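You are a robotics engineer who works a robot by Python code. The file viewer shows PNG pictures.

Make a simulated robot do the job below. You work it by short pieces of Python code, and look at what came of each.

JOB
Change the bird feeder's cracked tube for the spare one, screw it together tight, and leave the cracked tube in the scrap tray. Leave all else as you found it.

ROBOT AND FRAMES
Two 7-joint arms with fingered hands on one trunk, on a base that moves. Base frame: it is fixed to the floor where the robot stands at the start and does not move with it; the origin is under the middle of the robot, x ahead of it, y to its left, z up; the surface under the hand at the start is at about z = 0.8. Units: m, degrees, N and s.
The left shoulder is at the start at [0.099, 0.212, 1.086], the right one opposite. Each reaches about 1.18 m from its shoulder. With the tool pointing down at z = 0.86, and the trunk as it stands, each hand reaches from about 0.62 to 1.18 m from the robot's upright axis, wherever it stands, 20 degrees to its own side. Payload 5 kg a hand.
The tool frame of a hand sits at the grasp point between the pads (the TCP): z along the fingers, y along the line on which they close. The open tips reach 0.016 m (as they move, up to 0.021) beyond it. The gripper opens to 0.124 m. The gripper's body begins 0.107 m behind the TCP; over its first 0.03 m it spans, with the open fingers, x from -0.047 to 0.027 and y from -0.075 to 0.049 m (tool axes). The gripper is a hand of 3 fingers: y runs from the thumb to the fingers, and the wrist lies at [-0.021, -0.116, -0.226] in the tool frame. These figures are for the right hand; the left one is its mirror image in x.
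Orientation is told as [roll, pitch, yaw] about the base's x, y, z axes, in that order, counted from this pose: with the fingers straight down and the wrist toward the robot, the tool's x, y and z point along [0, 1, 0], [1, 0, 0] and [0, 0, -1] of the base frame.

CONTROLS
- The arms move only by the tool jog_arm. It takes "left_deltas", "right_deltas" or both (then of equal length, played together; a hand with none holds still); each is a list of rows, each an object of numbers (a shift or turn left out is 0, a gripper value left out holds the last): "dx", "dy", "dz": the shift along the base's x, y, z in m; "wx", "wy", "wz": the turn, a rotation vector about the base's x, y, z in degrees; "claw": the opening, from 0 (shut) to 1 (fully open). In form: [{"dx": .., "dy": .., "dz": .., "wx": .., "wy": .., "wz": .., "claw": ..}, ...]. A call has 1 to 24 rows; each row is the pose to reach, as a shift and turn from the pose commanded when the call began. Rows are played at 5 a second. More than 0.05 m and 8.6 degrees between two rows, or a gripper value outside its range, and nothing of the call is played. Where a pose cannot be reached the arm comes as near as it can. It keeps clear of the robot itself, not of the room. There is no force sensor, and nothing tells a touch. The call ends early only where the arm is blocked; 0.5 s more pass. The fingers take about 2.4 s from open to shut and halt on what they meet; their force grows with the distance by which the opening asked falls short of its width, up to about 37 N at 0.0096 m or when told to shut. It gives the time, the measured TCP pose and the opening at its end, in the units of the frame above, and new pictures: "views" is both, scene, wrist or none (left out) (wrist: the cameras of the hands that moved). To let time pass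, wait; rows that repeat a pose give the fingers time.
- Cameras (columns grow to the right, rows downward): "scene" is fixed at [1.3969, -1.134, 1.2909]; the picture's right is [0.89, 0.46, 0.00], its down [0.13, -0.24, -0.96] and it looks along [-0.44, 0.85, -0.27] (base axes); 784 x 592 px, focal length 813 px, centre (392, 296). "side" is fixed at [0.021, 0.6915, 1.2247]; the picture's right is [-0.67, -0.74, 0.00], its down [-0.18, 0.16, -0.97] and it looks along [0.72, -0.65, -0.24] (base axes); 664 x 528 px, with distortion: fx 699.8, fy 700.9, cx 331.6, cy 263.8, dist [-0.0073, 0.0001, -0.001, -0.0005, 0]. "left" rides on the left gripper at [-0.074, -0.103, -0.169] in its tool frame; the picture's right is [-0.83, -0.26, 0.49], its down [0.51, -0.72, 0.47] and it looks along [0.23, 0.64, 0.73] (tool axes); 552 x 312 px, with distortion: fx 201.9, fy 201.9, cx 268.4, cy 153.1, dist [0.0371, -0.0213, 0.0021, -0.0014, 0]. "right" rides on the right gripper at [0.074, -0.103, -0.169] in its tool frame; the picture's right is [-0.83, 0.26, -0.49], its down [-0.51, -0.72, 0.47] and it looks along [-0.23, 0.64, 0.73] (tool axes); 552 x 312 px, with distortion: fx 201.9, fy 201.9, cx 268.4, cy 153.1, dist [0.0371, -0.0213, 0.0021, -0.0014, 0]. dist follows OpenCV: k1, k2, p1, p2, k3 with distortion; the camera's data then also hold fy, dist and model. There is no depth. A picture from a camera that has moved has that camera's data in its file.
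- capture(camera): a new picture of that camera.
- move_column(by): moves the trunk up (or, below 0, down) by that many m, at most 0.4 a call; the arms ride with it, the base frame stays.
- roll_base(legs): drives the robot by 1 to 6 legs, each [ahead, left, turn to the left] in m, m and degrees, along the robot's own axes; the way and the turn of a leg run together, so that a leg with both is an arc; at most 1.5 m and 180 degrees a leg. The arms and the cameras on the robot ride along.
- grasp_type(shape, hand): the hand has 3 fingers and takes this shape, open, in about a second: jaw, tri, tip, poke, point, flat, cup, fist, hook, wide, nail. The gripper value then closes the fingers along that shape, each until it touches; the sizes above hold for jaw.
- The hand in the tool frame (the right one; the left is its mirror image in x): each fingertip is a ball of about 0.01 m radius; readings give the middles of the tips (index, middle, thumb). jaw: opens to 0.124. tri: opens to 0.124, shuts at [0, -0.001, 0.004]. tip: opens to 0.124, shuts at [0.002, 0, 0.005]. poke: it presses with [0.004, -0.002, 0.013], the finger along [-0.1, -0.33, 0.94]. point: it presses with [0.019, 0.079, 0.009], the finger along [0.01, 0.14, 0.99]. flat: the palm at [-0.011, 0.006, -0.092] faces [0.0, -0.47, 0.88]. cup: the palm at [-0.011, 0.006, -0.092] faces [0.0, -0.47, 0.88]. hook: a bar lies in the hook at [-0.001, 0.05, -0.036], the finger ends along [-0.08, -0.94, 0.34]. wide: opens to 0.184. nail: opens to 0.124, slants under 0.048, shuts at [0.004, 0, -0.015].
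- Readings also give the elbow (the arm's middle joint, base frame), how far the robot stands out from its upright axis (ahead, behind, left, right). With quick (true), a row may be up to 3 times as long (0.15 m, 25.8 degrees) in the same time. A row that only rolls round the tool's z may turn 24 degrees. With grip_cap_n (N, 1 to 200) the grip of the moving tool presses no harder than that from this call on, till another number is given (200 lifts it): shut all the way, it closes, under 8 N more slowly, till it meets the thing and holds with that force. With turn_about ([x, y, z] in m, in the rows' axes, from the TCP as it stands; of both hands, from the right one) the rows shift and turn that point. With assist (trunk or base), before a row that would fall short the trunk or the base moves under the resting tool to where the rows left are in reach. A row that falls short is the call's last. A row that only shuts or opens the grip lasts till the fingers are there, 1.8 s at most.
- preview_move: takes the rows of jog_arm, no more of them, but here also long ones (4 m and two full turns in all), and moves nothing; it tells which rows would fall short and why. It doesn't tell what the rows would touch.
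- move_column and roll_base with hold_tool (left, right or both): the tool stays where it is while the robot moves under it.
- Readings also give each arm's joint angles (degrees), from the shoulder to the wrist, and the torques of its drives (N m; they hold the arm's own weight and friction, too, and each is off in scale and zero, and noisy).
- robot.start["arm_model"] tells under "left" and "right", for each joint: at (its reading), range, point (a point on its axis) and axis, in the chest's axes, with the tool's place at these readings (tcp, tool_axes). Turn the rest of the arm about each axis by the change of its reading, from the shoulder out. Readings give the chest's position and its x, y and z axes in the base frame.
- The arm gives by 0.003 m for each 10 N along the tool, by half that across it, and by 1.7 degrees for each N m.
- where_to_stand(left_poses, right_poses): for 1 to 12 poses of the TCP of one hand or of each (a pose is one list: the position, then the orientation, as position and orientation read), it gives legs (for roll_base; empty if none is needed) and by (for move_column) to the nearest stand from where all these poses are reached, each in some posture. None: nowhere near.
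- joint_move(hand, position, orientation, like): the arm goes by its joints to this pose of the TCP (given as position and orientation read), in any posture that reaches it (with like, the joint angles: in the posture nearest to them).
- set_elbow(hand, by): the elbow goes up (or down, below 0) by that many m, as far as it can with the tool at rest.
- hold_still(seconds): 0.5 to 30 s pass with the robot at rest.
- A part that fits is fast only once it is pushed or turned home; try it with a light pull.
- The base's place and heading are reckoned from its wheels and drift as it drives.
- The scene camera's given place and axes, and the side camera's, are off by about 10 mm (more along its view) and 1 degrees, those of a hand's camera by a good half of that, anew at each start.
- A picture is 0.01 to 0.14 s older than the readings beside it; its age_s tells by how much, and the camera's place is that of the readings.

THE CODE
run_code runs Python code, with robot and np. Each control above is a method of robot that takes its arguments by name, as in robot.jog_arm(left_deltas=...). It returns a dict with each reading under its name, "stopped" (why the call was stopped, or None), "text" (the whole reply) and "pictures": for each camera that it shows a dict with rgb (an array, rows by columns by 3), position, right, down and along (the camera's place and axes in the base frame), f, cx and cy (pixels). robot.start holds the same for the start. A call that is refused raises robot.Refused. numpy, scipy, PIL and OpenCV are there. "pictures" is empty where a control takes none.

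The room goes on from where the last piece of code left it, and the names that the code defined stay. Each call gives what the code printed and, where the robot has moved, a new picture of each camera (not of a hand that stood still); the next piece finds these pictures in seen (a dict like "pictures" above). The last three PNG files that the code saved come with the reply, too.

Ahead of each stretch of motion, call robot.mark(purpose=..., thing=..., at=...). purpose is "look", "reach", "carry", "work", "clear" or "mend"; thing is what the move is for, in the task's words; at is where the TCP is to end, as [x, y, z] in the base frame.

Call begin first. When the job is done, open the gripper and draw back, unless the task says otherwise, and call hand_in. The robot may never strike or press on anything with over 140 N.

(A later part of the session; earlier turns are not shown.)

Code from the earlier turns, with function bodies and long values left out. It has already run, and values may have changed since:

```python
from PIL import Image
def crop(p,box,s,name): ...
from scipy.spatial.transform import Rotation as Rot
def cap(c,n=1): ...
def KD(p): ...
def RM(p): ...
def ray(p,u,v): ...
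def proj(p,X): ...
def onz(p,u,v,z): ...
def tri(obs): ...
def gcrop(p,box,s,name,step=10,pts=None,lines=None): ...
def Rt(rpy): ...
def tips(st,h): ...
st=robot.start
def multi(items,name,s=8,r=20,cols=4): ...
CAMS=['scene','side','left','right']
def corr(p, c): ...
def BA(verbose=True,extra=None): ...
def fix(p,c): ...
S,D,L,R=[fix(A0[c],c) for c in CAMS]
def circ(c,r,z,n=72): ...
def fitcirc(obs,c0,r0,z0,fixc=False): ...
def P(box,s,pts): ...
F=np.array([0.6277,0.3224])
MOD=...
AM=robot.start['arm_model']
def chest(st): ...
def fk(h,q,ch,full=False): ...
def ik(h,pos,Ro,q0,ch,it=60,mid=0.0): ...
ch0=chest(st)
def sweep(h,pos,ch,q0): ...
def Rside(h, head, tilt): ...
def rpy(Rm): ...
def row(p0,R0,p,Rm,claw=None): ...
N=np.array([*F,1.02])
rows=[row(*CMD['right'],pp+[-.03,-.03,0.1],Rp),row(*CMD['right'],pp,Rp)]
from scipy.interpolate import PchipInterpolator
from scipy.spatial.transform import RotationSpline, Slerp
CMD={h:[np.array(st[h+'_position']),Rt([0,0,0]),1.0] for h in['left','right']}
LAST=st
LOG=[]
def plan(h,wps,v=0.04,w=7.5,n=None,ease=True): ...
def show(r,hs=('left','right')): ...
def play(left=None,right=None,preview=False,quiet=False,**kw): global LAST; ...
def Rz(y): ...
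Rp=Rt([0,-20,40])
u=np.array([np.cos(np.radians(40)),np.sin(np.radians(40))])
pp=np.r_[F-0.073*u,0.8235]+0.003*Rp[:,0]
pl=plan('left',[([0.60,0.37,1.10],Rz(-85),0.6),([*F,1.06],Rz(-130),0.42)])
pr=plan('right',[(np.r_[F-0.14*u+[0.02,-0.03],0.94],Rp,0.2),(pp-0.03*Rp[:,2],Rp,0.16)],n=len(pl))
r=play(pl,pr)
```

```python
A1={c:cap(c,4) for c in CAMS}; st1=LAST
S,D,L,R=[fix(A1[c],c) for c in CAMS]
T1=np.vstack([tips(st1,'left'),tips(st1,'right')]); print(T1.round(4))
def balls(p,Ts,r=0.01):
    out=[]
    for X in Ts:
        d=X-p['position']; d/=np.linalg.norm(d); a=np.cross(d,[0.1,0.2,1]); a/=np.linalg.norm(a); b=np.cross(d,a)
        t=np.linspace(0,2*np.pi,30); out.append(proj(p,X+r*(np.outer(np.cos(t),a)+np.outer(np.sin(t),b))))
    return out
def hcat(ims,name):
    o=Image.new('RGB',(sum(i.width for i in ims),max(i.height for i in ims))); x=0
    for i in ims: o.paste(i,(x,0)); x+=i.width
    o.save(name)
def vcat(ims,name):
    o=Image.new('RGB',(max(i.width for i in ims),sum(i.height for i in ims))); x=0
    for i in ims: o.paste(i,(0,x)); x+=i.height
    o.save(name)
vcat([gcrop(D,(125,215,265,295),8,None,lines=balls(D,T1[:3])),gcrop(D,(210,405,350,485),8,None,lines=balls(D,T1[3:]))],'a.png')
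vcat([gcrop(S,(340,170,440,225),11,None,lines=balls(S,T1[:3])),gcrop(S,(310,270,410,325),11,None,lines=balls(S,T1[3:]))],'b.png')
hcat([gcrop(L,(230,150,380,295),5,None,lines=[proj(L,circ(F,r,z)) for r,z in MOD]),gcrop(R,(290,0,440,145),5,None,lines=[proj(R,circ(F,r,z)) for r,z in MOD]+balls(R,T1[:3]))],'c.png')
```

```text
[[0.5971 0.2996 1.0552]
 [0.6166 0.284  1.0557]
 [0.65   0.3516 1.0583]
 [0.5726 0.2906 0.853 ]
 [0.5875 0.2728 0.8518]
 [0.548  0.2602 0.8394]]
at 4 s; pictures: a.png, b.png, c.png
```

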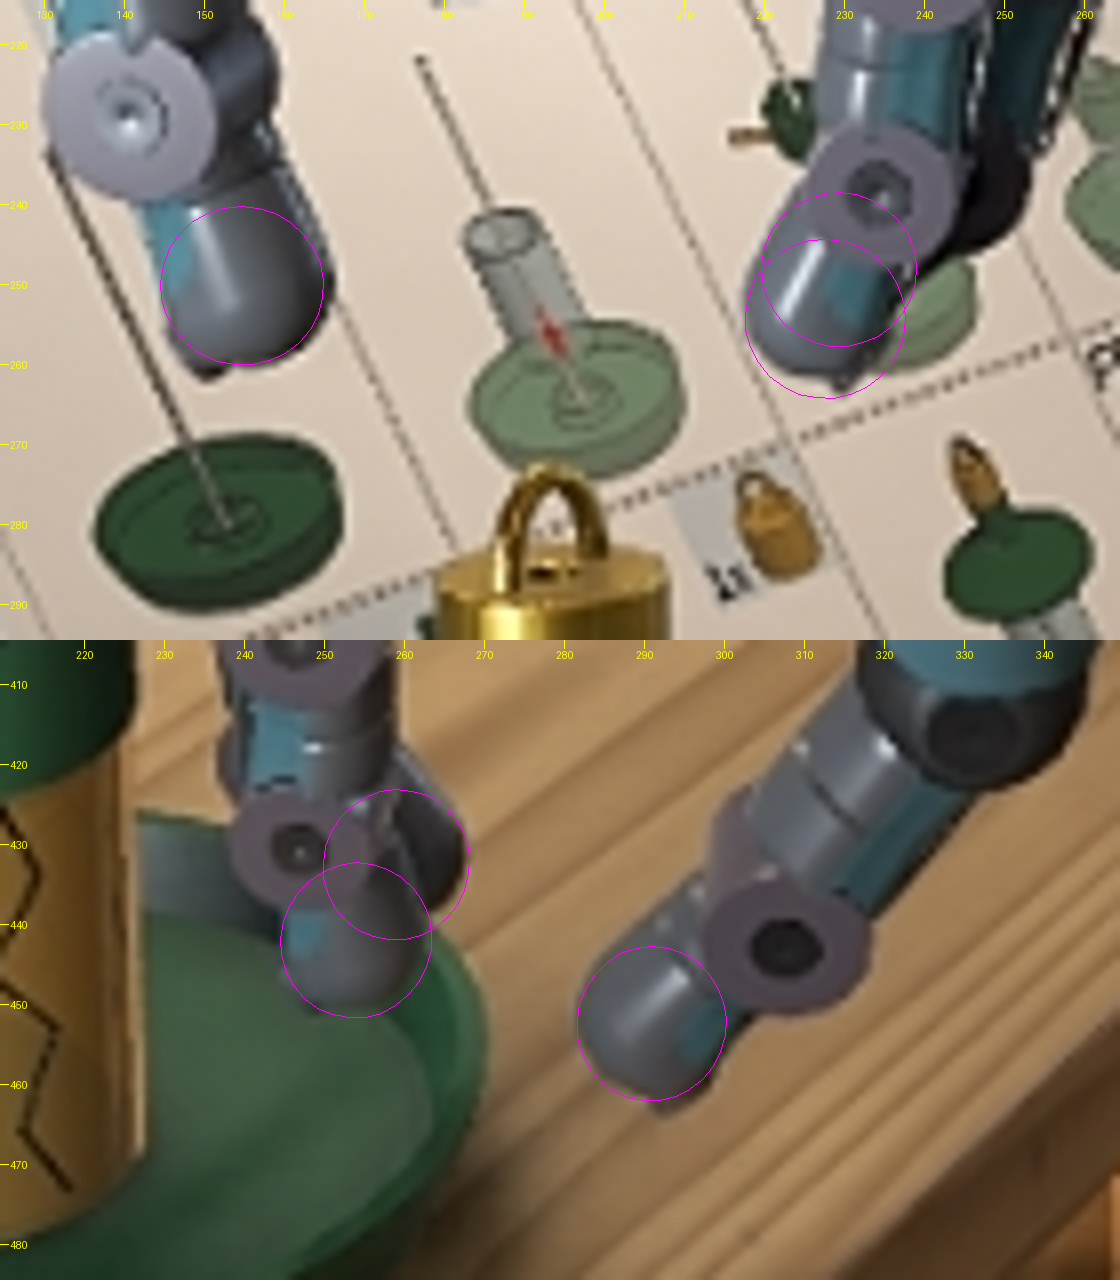

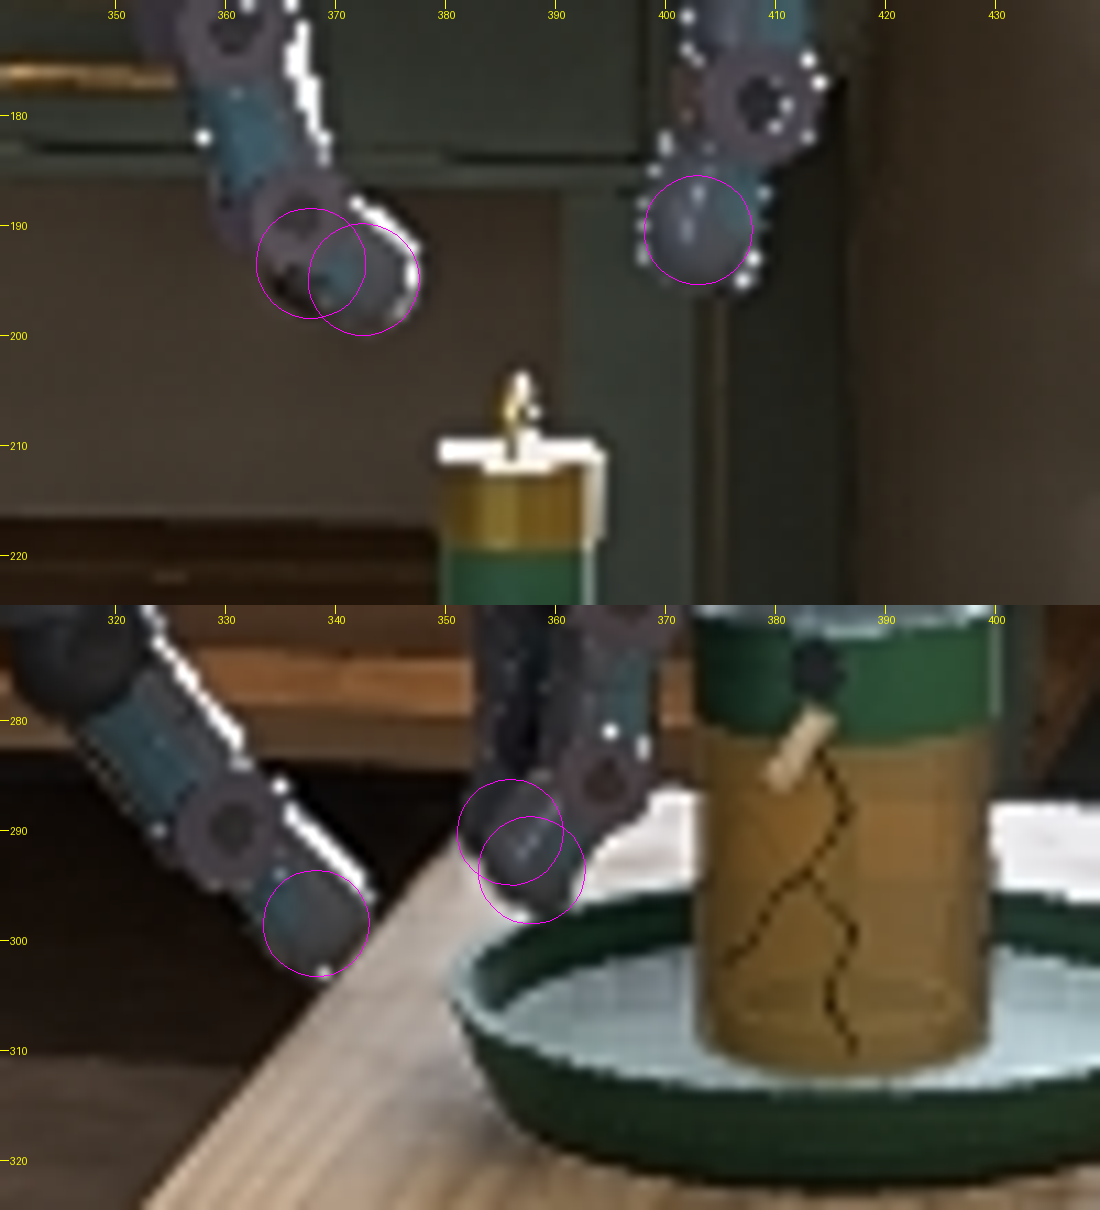

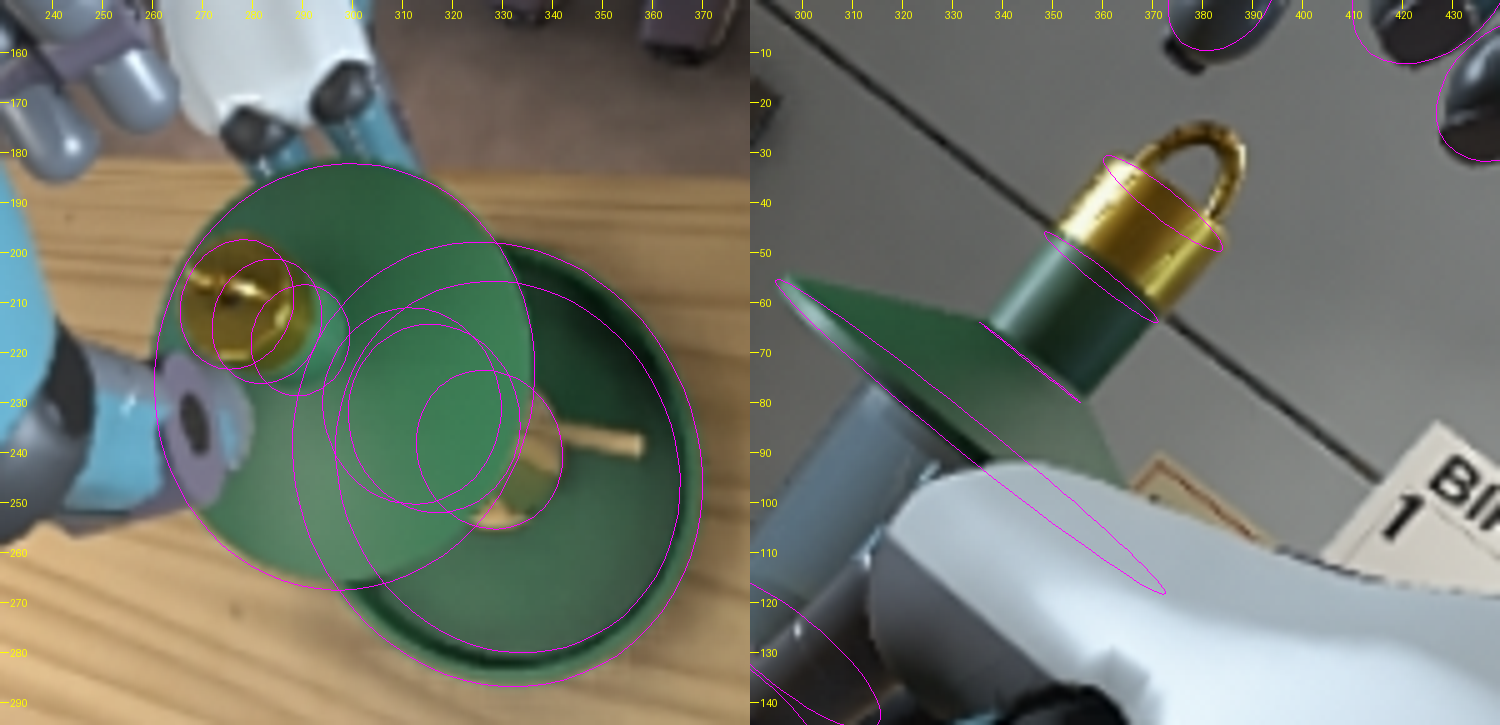

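```python
NOFF=np.array([0.002,0.0013,0])
def nutpose(yaw,z,c=None): 
    c=F if c is None else c
    return np.r_[c,z]-Rz(yaw)@NOFF,Rz(yaw)
pp=np.r_[F-0.073*u,0.8245]+0.003*Rp[:,0]
robot.mark(purpose='reach',thing="bird feeder's dish rim, to steady it, and the nut",at=list(pp))
pl=plan('left',[(*nutpose(-130,1.016),0.38)],v=0.012)
pr=plan('right',[(pp,Rp,0.15)],v=0.008)
r=play(pl,pr,quiet=True)
r=play(right=[(pp,Rp,0.0)])
def snap(n=2):
    global S,D,L,R
    S,D,L,R=[fix(cap(c,n),c) for c in CAMS]
snap()
Tt=np.vstack([tips(r,'left'),tips(r,'right')]); print(Tt.round(4))
gcrop(D,(120,250,330,520),4.5,'a.png',lines=[proj(D,circ(F,r_,z)) for r_,z in MOD])
gcrop(S,(320,190,430,330),7,'b.png',lines=[proj(S,circ(F,r_,z)) for r_,z in MOD])
```

```text
t 7.7 stopped None chest [0.0831, 0.0001, 1.0969]
left [0.626, 0.3247, 1.0157] [0.2, 0.1, -129.7] err mm [-1.   0.  -0.3] rot [-0.1 -0.2  0.3] w 0.0475 
   q [-8.4, 123.9, 46.5, 97.0, 149.4, -90.8, -101.2] tq [30.63, 15.97, 20.0, -5.94, 0.6, -0.33, -0.39] elb [0.3205, 0.5955, 1.2742] 
   tips [[-0.008, 0.0338, 0.0055], [0.0159, 0.0325, 0.005], [0.0004, -0.0343, 0.0025]]
right [0.5704, 0.2771, 0.8233] [-0.1, -20.1, 39.9] err mm [ 0.5 -0.7 -1.2] rot [-0.  -0.1 -0.1] w 0.0 
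   q [112.5, 12.9, -90.9, 123.4, 22.2, -75.9, 75.4] tq [41.94, -0.14, 16.16, 1.14, -1.87, 0.39, -0.14] elb [0.5604, -0.2813, 0.9717] 
   tips [[0.0087, 0.0067, 0.0053], [-0.0148, 0.0085, 0.0036], [0.0007, -0.0101, 0.0026]]
[[0.5983 0.3038 1.0101]
 [0.6175 0.2895 1.0107]
 [0.6482 0.3508 1.0133]
 [0.5711 0.289  0.8206]
 [0.587  0.2716 0.8229]
 [0.5634 0.2721 0.8174]]
at 8 s; pictures: scene, right, left, side, a.png, b.png
```

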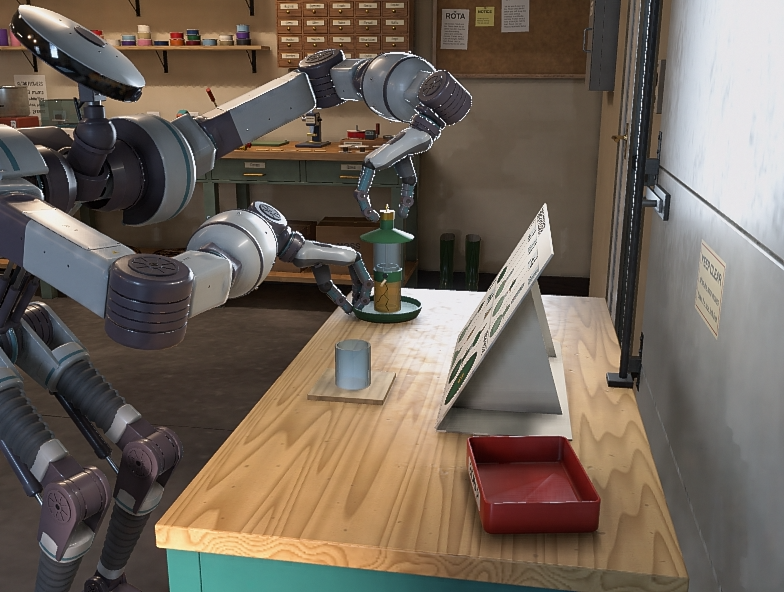

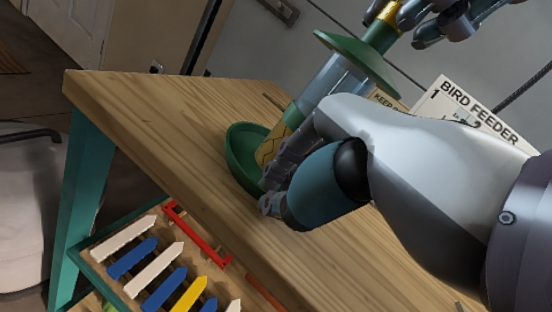

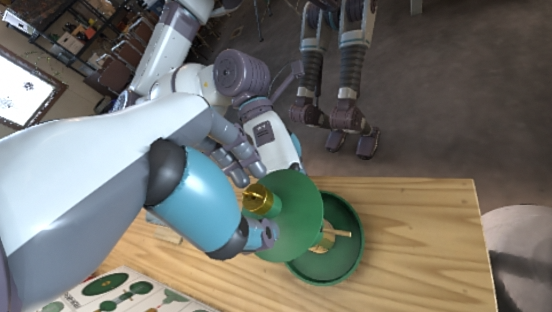

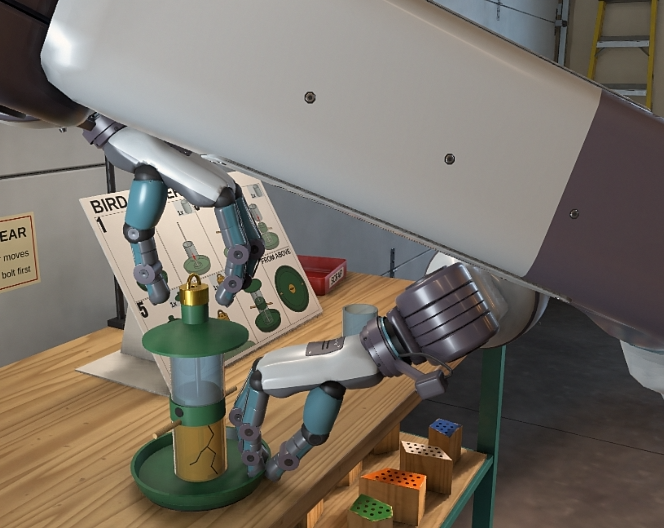

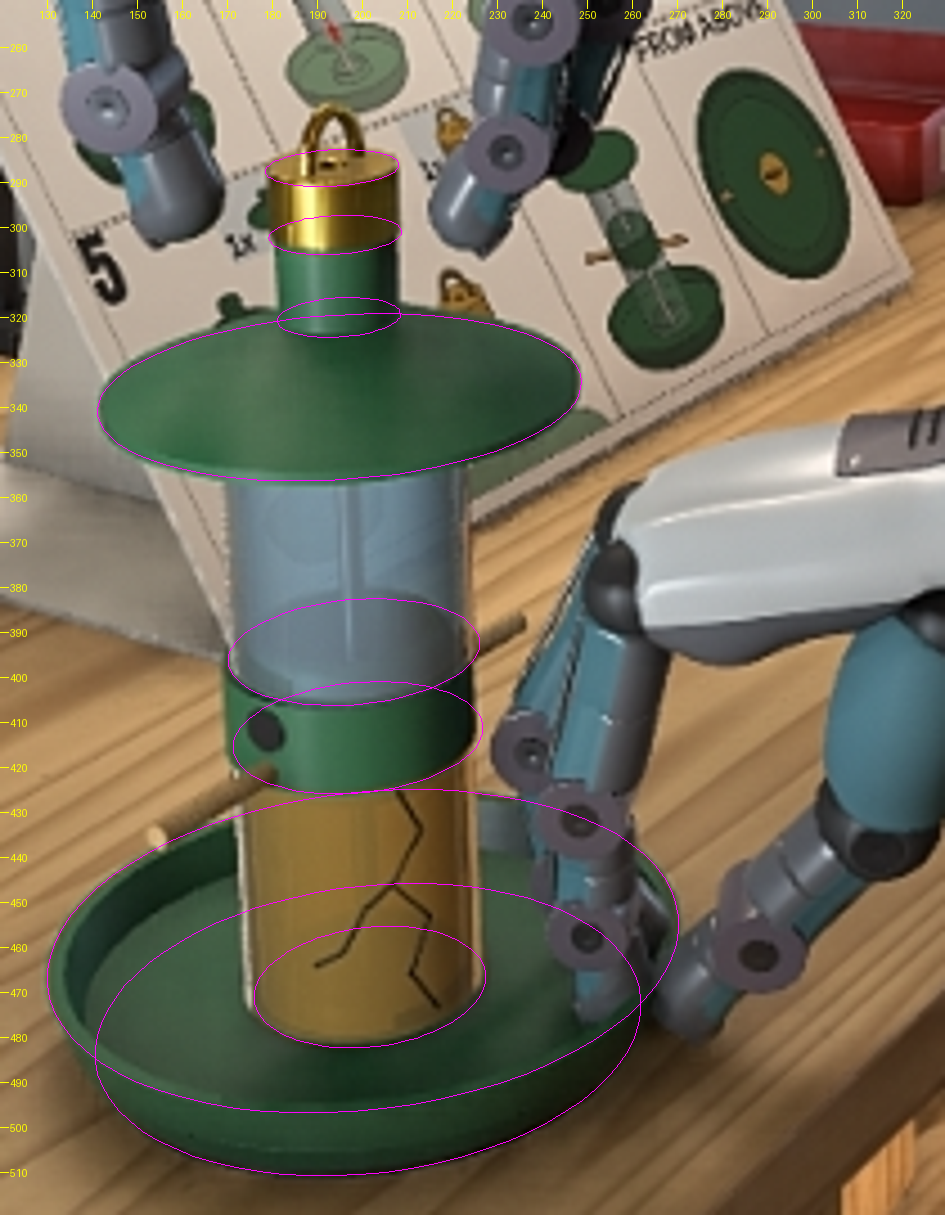

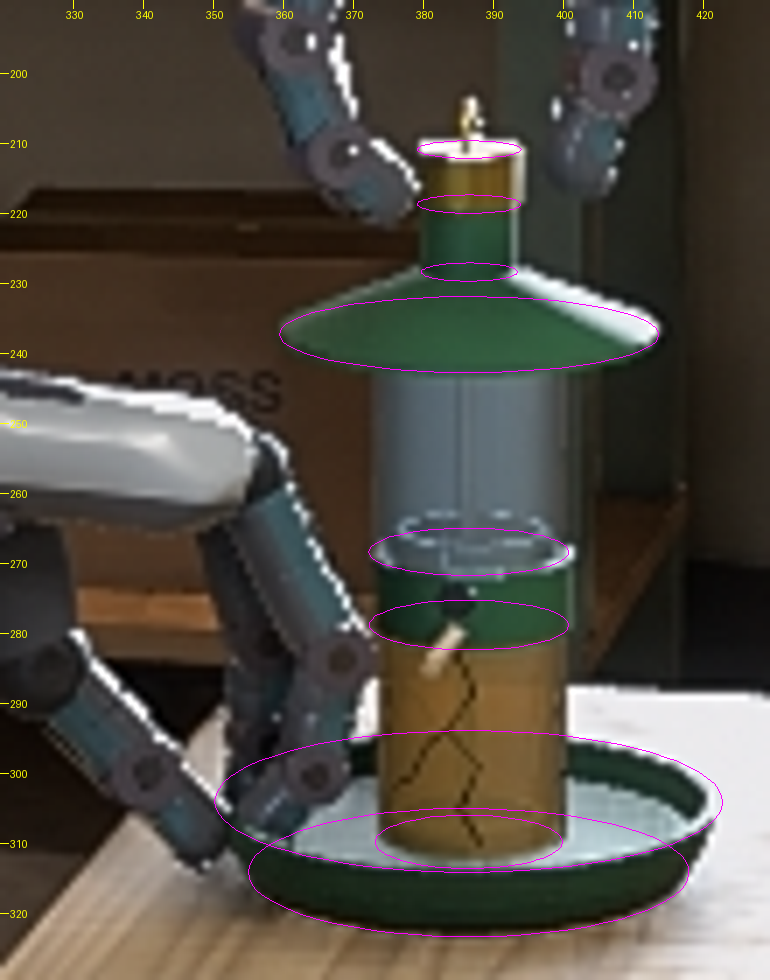

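```python
snap(4)
hcat([gcrop(D,(225,430,295,500),10,None),gcrop(D,(225,430,295,500),10,None,lines=balls(D,Tt[3:])+[proj(D,circ(F,0.0753,0.823))])],'a.png')
hcat([gcrop(R,(225,160,295,230),10,None),gcrop(R,(225,160,295,230),10,None,lines=balls(R,Tt[3:])+[proj(R,circ(F,0.0753,0.823))])],'b.png')
hcat([gcrop(S,(335,280,385,325),14,None),gcrop(S,(335,280,385,325),14,None,lines=balls(S,Tt[3:])+[proj(S,circ(F,0.0753,0.823))])],'c.png')
print(LAST['text'])
```

```text
time_s: 7.7
left_position: [0.626, 0.3247, 1.0157]
left_orientation: [0.2, 0.1, -129.7]
left_grip_width: 0.0475
left_shape: jaw
left_fingertips: [[-0.008, 0.0338, 0.0055], [0.0159, 0.0325, 0.005], [0.0004, -0.0343, 0.0025]]
left_joint angles: [-8.4, 123.9, 46.5, 97.0, 149.4, -90.8, -101.2]
left_joint torques: [30.63, 15.97, 20.0, -5.94, 0.6, -0.33, -0.39]
left_elbow: [0.3205, 0.5955, 1.2742]
right_position: [0.5704, 0.2771, 0.8233]
right_orientation: [-0.1, -20.1, 39.9]
right_grip_width: 0.0
right_shape: jaw
right_fingertips: [[0.0087, 0.0067, 0.0053], [-0.0148, 0.0085, 0.0036], [0.0007, -0.0101, 0.0026]]
right_joint angles: [112.5, 12.9, -90.9, 123.4, 22.2, -75.9, 75.4]
right_joint torques: [41.94, -0.14, 16.16, 1.14, -1.87, 0.39, -0.14]
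right_elbow: [0.5604, -0.2813, 0.9717]
right joints allow a turn about the tool's z of: [50.0, -60.0]
trunk travel left (down, up): [-0.275, 0.288]
robot x, y, heading: [0.0021, 0.0009, -0.2]
stands out: [0.778, 0.297, 0.688, 0.358]
chest position: [0.0831, 0.0001, 1.0969]
chest axes: [[0.807, 0.0, -0.5906], [0.0, 1.0, 0.0001], [0.5906, -0.0001, 0.807]]
at 8 s; pictures: a.png, b.png, c.png
```

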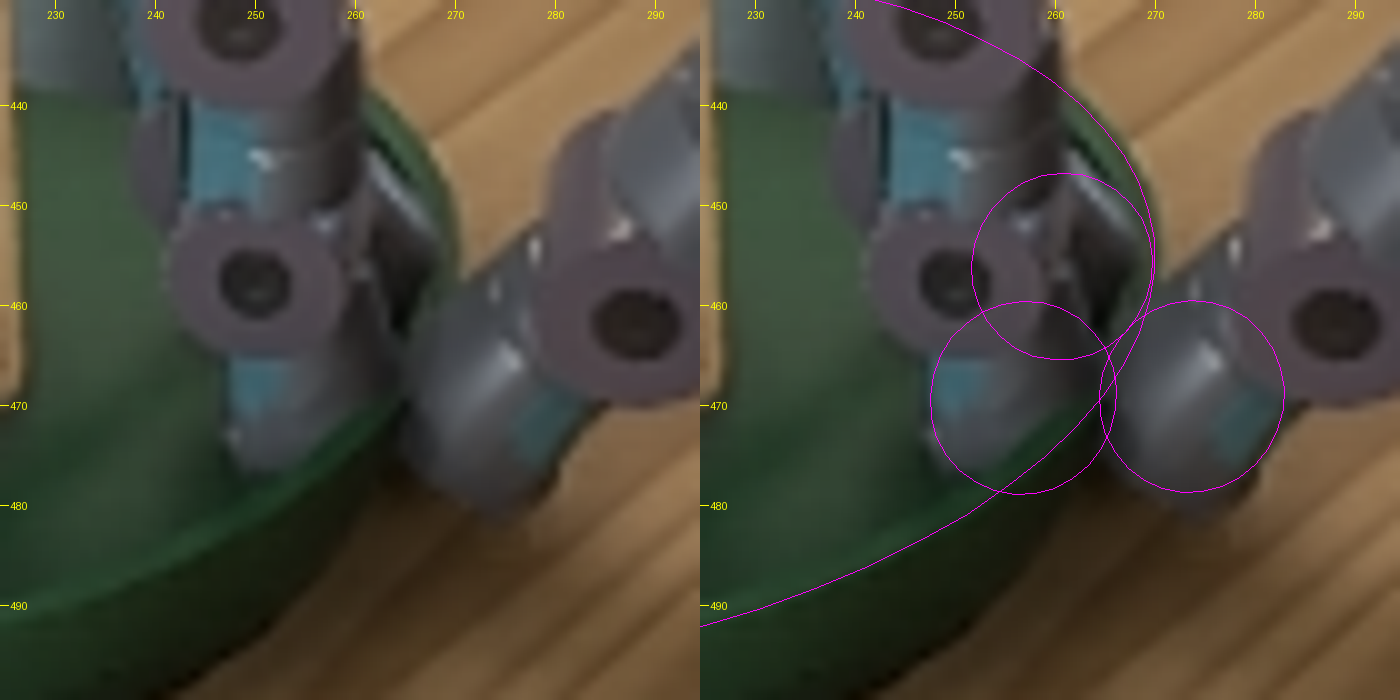

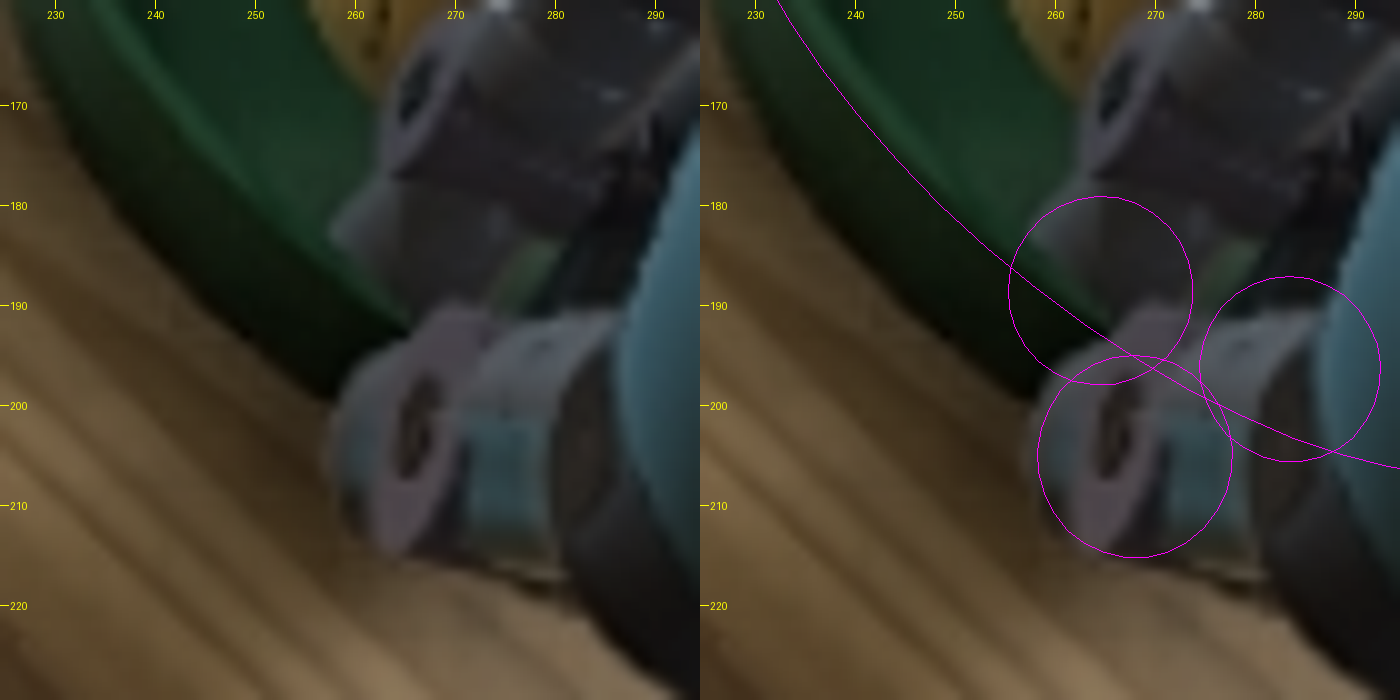

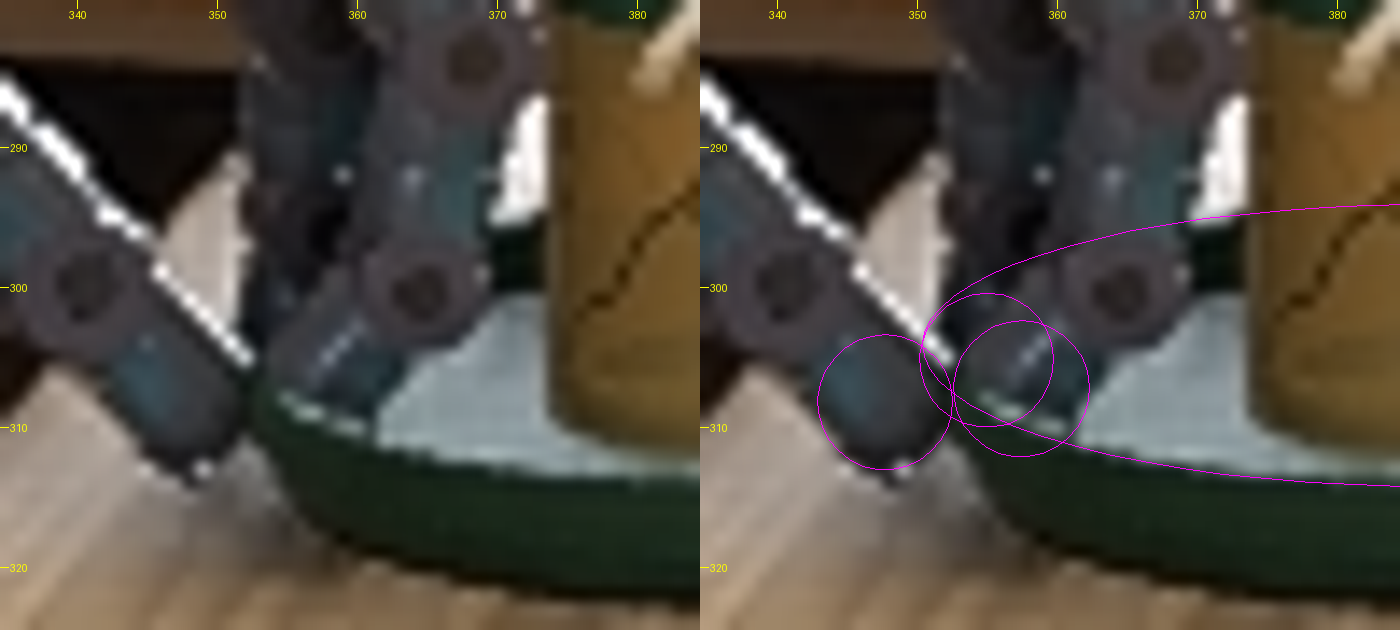

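```python
CMD['left'][0]=CMD['left'][0]+[-0.0009,0,0]
CMD['right'][0]=CMD['right'][0]+[0.0005,-0.0002,-0.0012]
def turnpath(y0,y1,z0,z1,claw,step=8.0,c=None,ease=True):
    n=int(np.ceil(abs(y1-y0)/step))+(1 if ease else 0); k=np.ones(n)
    if ease and n>2: k[0]=0.5;k[-1]=0.5
    s=np.cumsum(k)/k.sum()
    return [(*nutpose(y0+(y1-y0)*x,z0+(z1-z0)*x,c),claw) for x in s]
robot.mark(purpose='work',thing="unscrew the bird feeder's nut",at=[*F,1.0165])
r=play(left=[(*nutpose(-130,1.0165),0.38),(*nutpose(-130,1.0165),0.0)])
r=play(left=turnpath(-130,-85,1.0165,1.017,0.0,step=6))
snap()
def feedview(name='a.png',model=True):
    hcat([gcrop(D,(120,240,300,520),4,None,lines=[proj(D,circ(F,r_,z)) for r_,z in MOD] if model else None),gcrop(S,(335,185,435,330),7,None,lines=[proj(S,circ(F,r_,z)) for r_,z in MOD] if model else None)],name)
feedview()
hcat([gcrop(L,(225,165,305,245),8,None),gcrop(R,(350,0,430,80),8,None)],'b.png')
```

```text
t 9.6 stopped None chest [0.0832, 0.0001, 1.0969]
left [0.6281, 0.3239, 1.0156] [0.2, 0.1, -129.7] err mm [ 1.1 -0.8 -0.9] rot [-0.1 -0.2  0.3] w 0.023 
   q [-8.6, 124.1, 46.5, 96.8, 149.4, -90.8, -101.3] tq [29.92, 16.81, 19.92, -6.66, 0.57, -0.18, -0.25] elb [0.3222, 0.5935, 1.2735] 
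   tips [[-0.009, 0.0212, 0.004], [0.016, 0.0167, 0.0042], [-0.0016, -0.0209, 0.0024]]
right [0.5706, 0.2771, 0.8234] [-0.1, -20.2, 39.8] err mm [ 0.2 -0.5  0.1] rot [ 0.1 -0.2 -0.2] w 0.0 
   q [112.5, 12.9, -90.9, 123.4, 22.1, -75.9, 75.5] tq [42.66, -0.63, 16.08, 2.29, -1.69, 0.44, -0.01] elb [0.5604, -0.2813, 0.9717] 
   tips [[0.0088, 0.0072, 0.0047], [-0.0147, 0.0076, 0.004], [0.0007, -0.0101, 0.0026]]
t 11.9 stopped None chest [0.0837, 0.0004, 1.0971]
left [0.628, 0.3238, 1.0161] [-0.2, -0.1, -85.0] err mm [ 2.4  0.3 -0.9] rot [-0.1  0.2 -0. ] w 0.0184 
   q [3.9, 114.9, 37.3, 106.8, 143.2, -66.5, -62.4] tq [26.26, 21.74, 23.14, -4.63, 1.46, 0.4, -0.02] elb [0.2401, 0.6362, 1.2577] 
   tips [[-0.0103, 0.019, 0.0044], [0.0162, 0.0152, 0.0043], [-0.003, -0.0211, 0.0024]]
right [0.5712, 0.2777, 0.8233] [-0.1, -20.2, 39.8] err mm [0.8 0.1 0. ] rot [ 0.1 -0.2 -0.2] w 0.0 
   q [112.5, 12.9, -90.9, 123.4, 22.1, -75.9, 75.4] tq [41.26, -0.3, 14.73, 1.62, -1.51, 0.55, -0.1] elb [0.5604, -0.2813, 0.9717] 
   tips [[0.0088, 0.0072, 0.0047], [-0.015, 0.0089, 0.0035], [0.0007, -0.0101, 0.0026]]
at 12 s; pictures: scene, left, side, a.png, b.png
```

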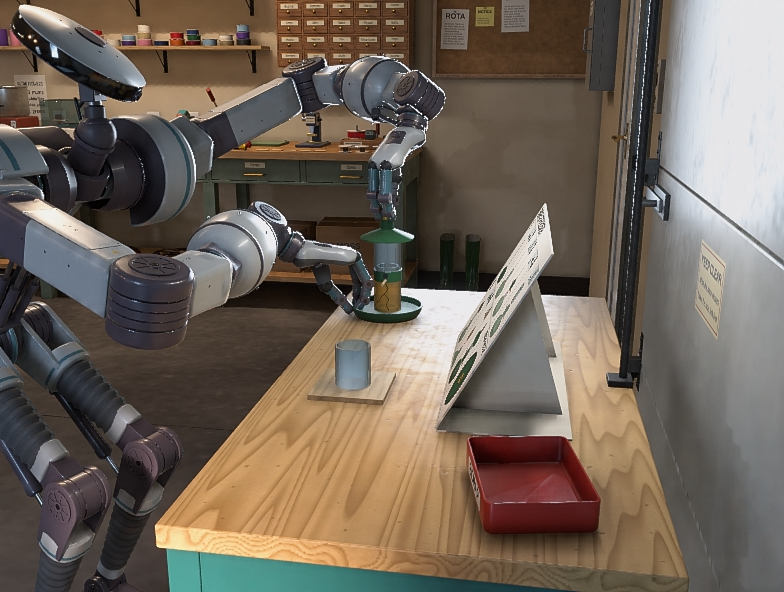

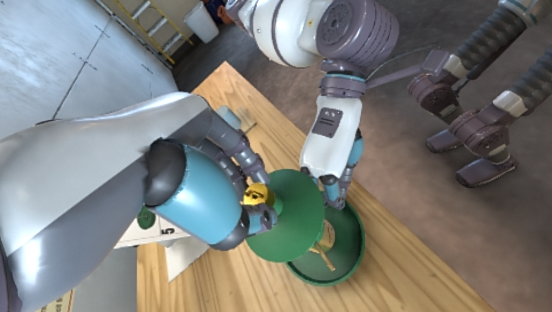

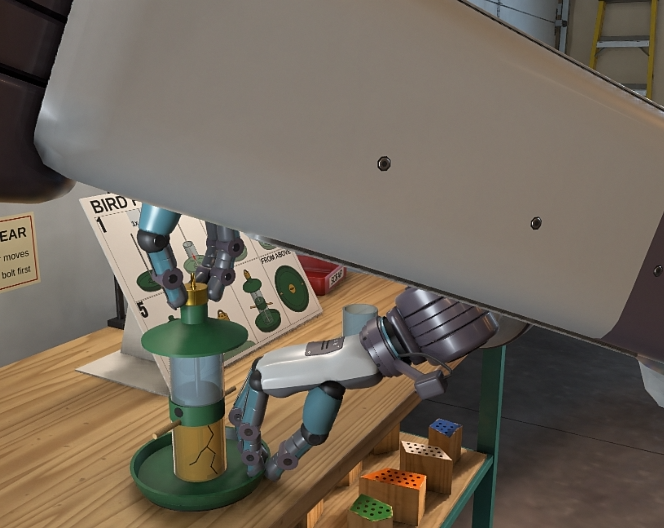

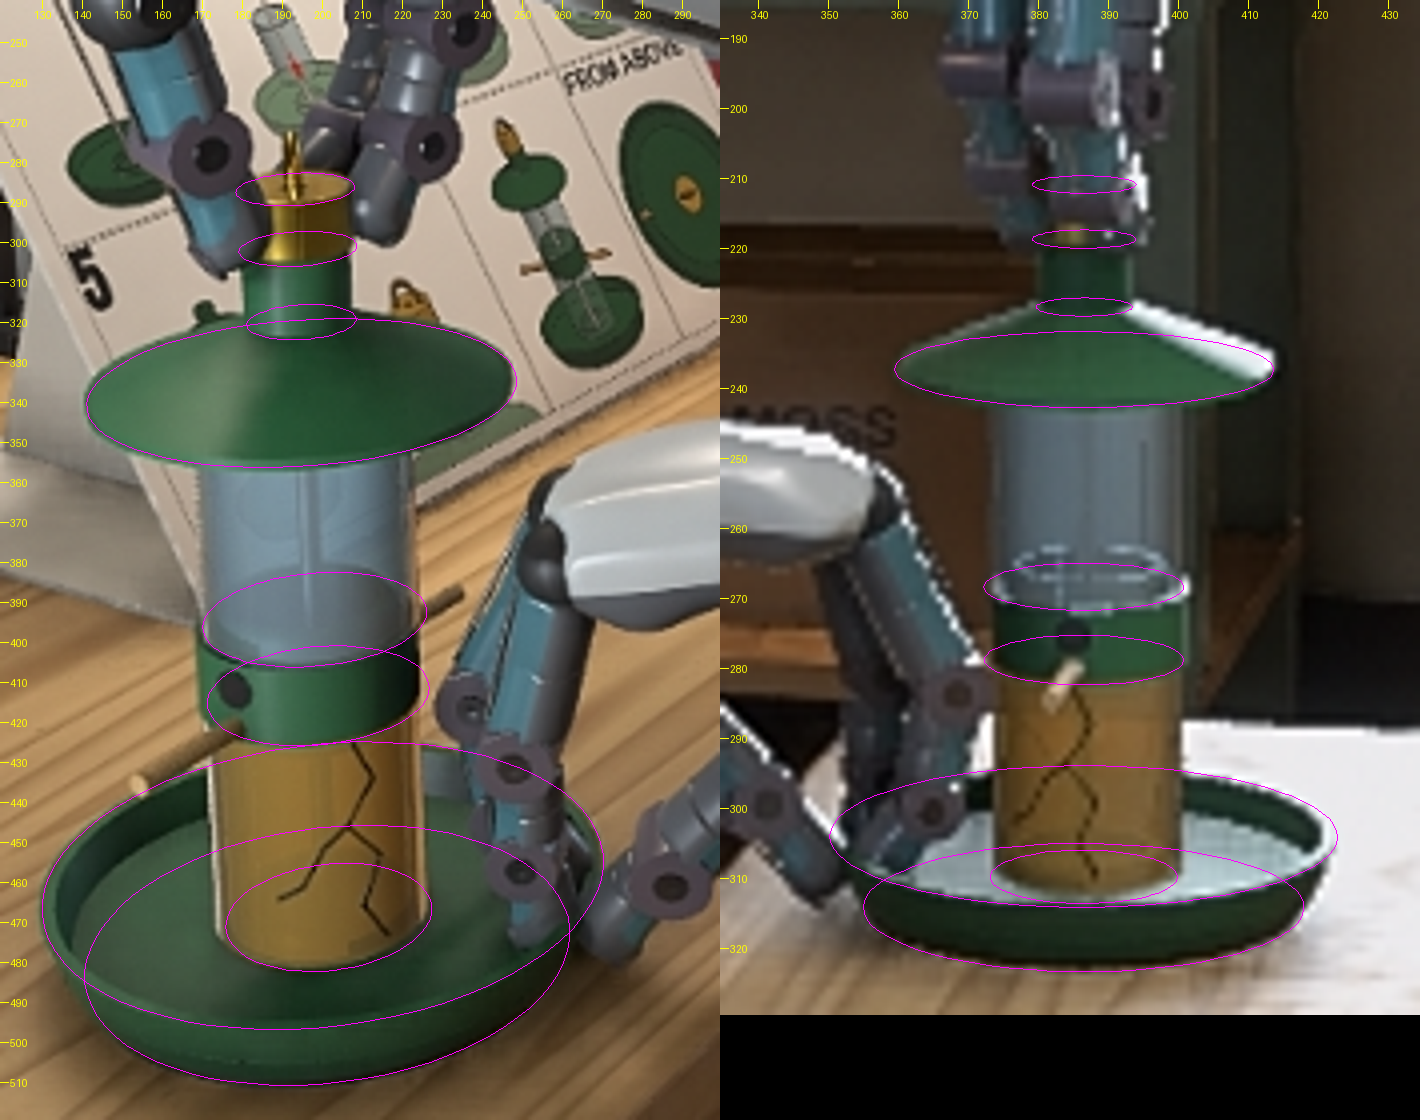

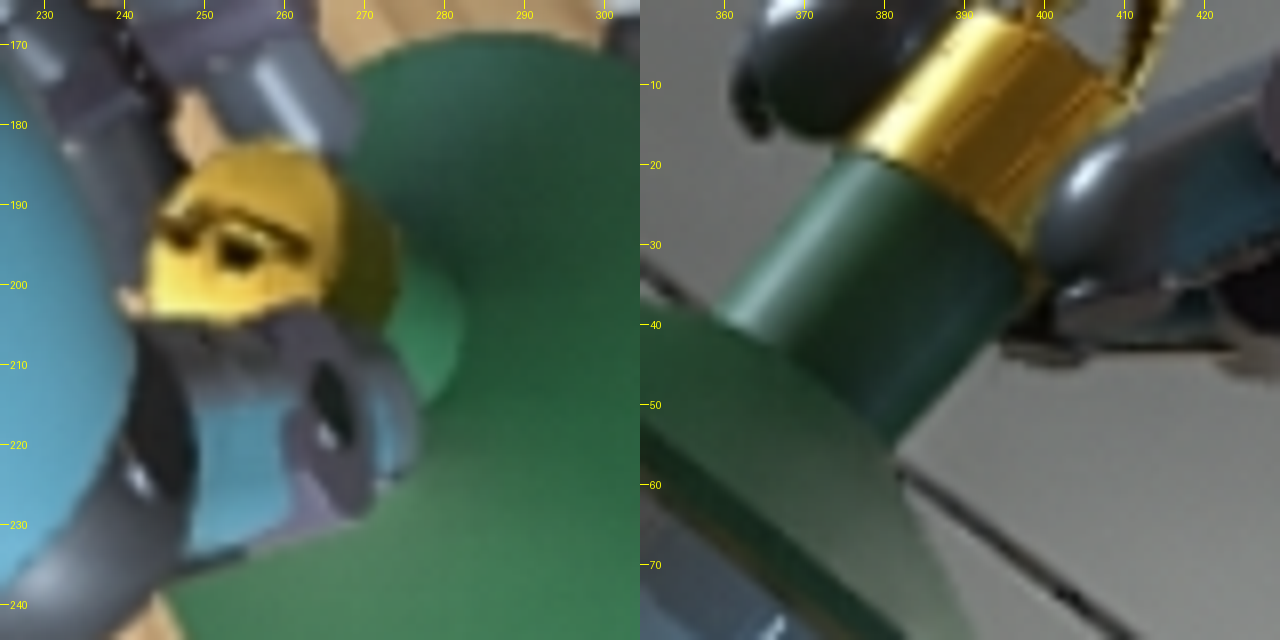

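```python
NOFF=np.array([0.0003,0.0003,0])
r=play(left=turnpath(-85,50,1.017,1.0185,0.0),grip_cap_n=20)
snap()
feedview()
hcat([gcrop(L,(225,165,305,245),8,None),gcrop(R,(350,0,430,80),8,None)],'b.png')
print(r['text'][-700:])
```

```text
t 15.9 stopped None chest [0.0828, 0.0005, 1.0977]
left [0.6283, 0.3217, 1.017] [-0.3, -0.3, 50.2] err mm [ 0.6 -0.3 -1.5] rot [ 0.  -0.4  0.2] w 0.0208 
   q [16.0, 133.9, 28.0, 128.5, 86.5, -77.3, 112.4] tq [25.0, 16.08, 18.47, -11.43, -2.49, -0.09, -0.19] elb [0.2464, 0.5451, 1.3999] 
   tips [[-0.0078, 0.0188, 0.0054], [0.0146, 0.0173, 0.0051], [0.0, -0.0221, 0.0035]]
right [0.5711, 0.2778, 0.8235] [-0.1, -20.2, 39.8] err mm [0.7 0.2 0.2] rot [ 0.1 -0.2 -0.2] w 0.0 
   q [112.5, 12.9, -90.9, 123.4, 22.1, -75.9, 75.5] tq [41.0, -1.84, 15.04, 2.44, -1.29, 0.45, -0.21] elb [0.5604, -0.2813, 0.9717] 
   tips [[0.0088, 0.0072, 0.0047], [-0.0154, 0.0084, 0.0047], [0.0007, -0.0101, 0.0026]]
ht_position: [0.5711, 0.2778, 0.8235]
right_orientation: [-0.1, -20.2, 39.8]
right_grip_width: 0.0
right_shape: jaw
right_fingertips: [[0.0088, 0.0072, 0.0047], [-0.0154, 0.0084, 0.0047], [0.0007, -0.0101, 0.0026]]
right_joint angles: [112.5, 12.9, -90.9, 123.4, 22.1, -75.9, 75.5]
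right_joint torques: [41.0, -1.84, 15.04, 2.44, -1.29, 0.45, -0.21]
right_elbow: [0.5604, -0.2813, 0.9717]
left joints allow a turn about the tool's z of: [270.0, -80.0]
trunk travel left (down, up): [-0.275, 0.288]
robot x, y, heading: [0.0021, 0.0009, -0.2]
stands out: [0.681, 0.297, 0.639, 0.358]
chest position: [0.0828, 0.0005, 1.0977]
chest axes: [[0.8071, 0.0, -0.5904], [0.0, 1.0, 0.0], [0.5904, 0.0, 0.8071]]
at 16 s; pictures: scene, left, side, a.png, b.png
```

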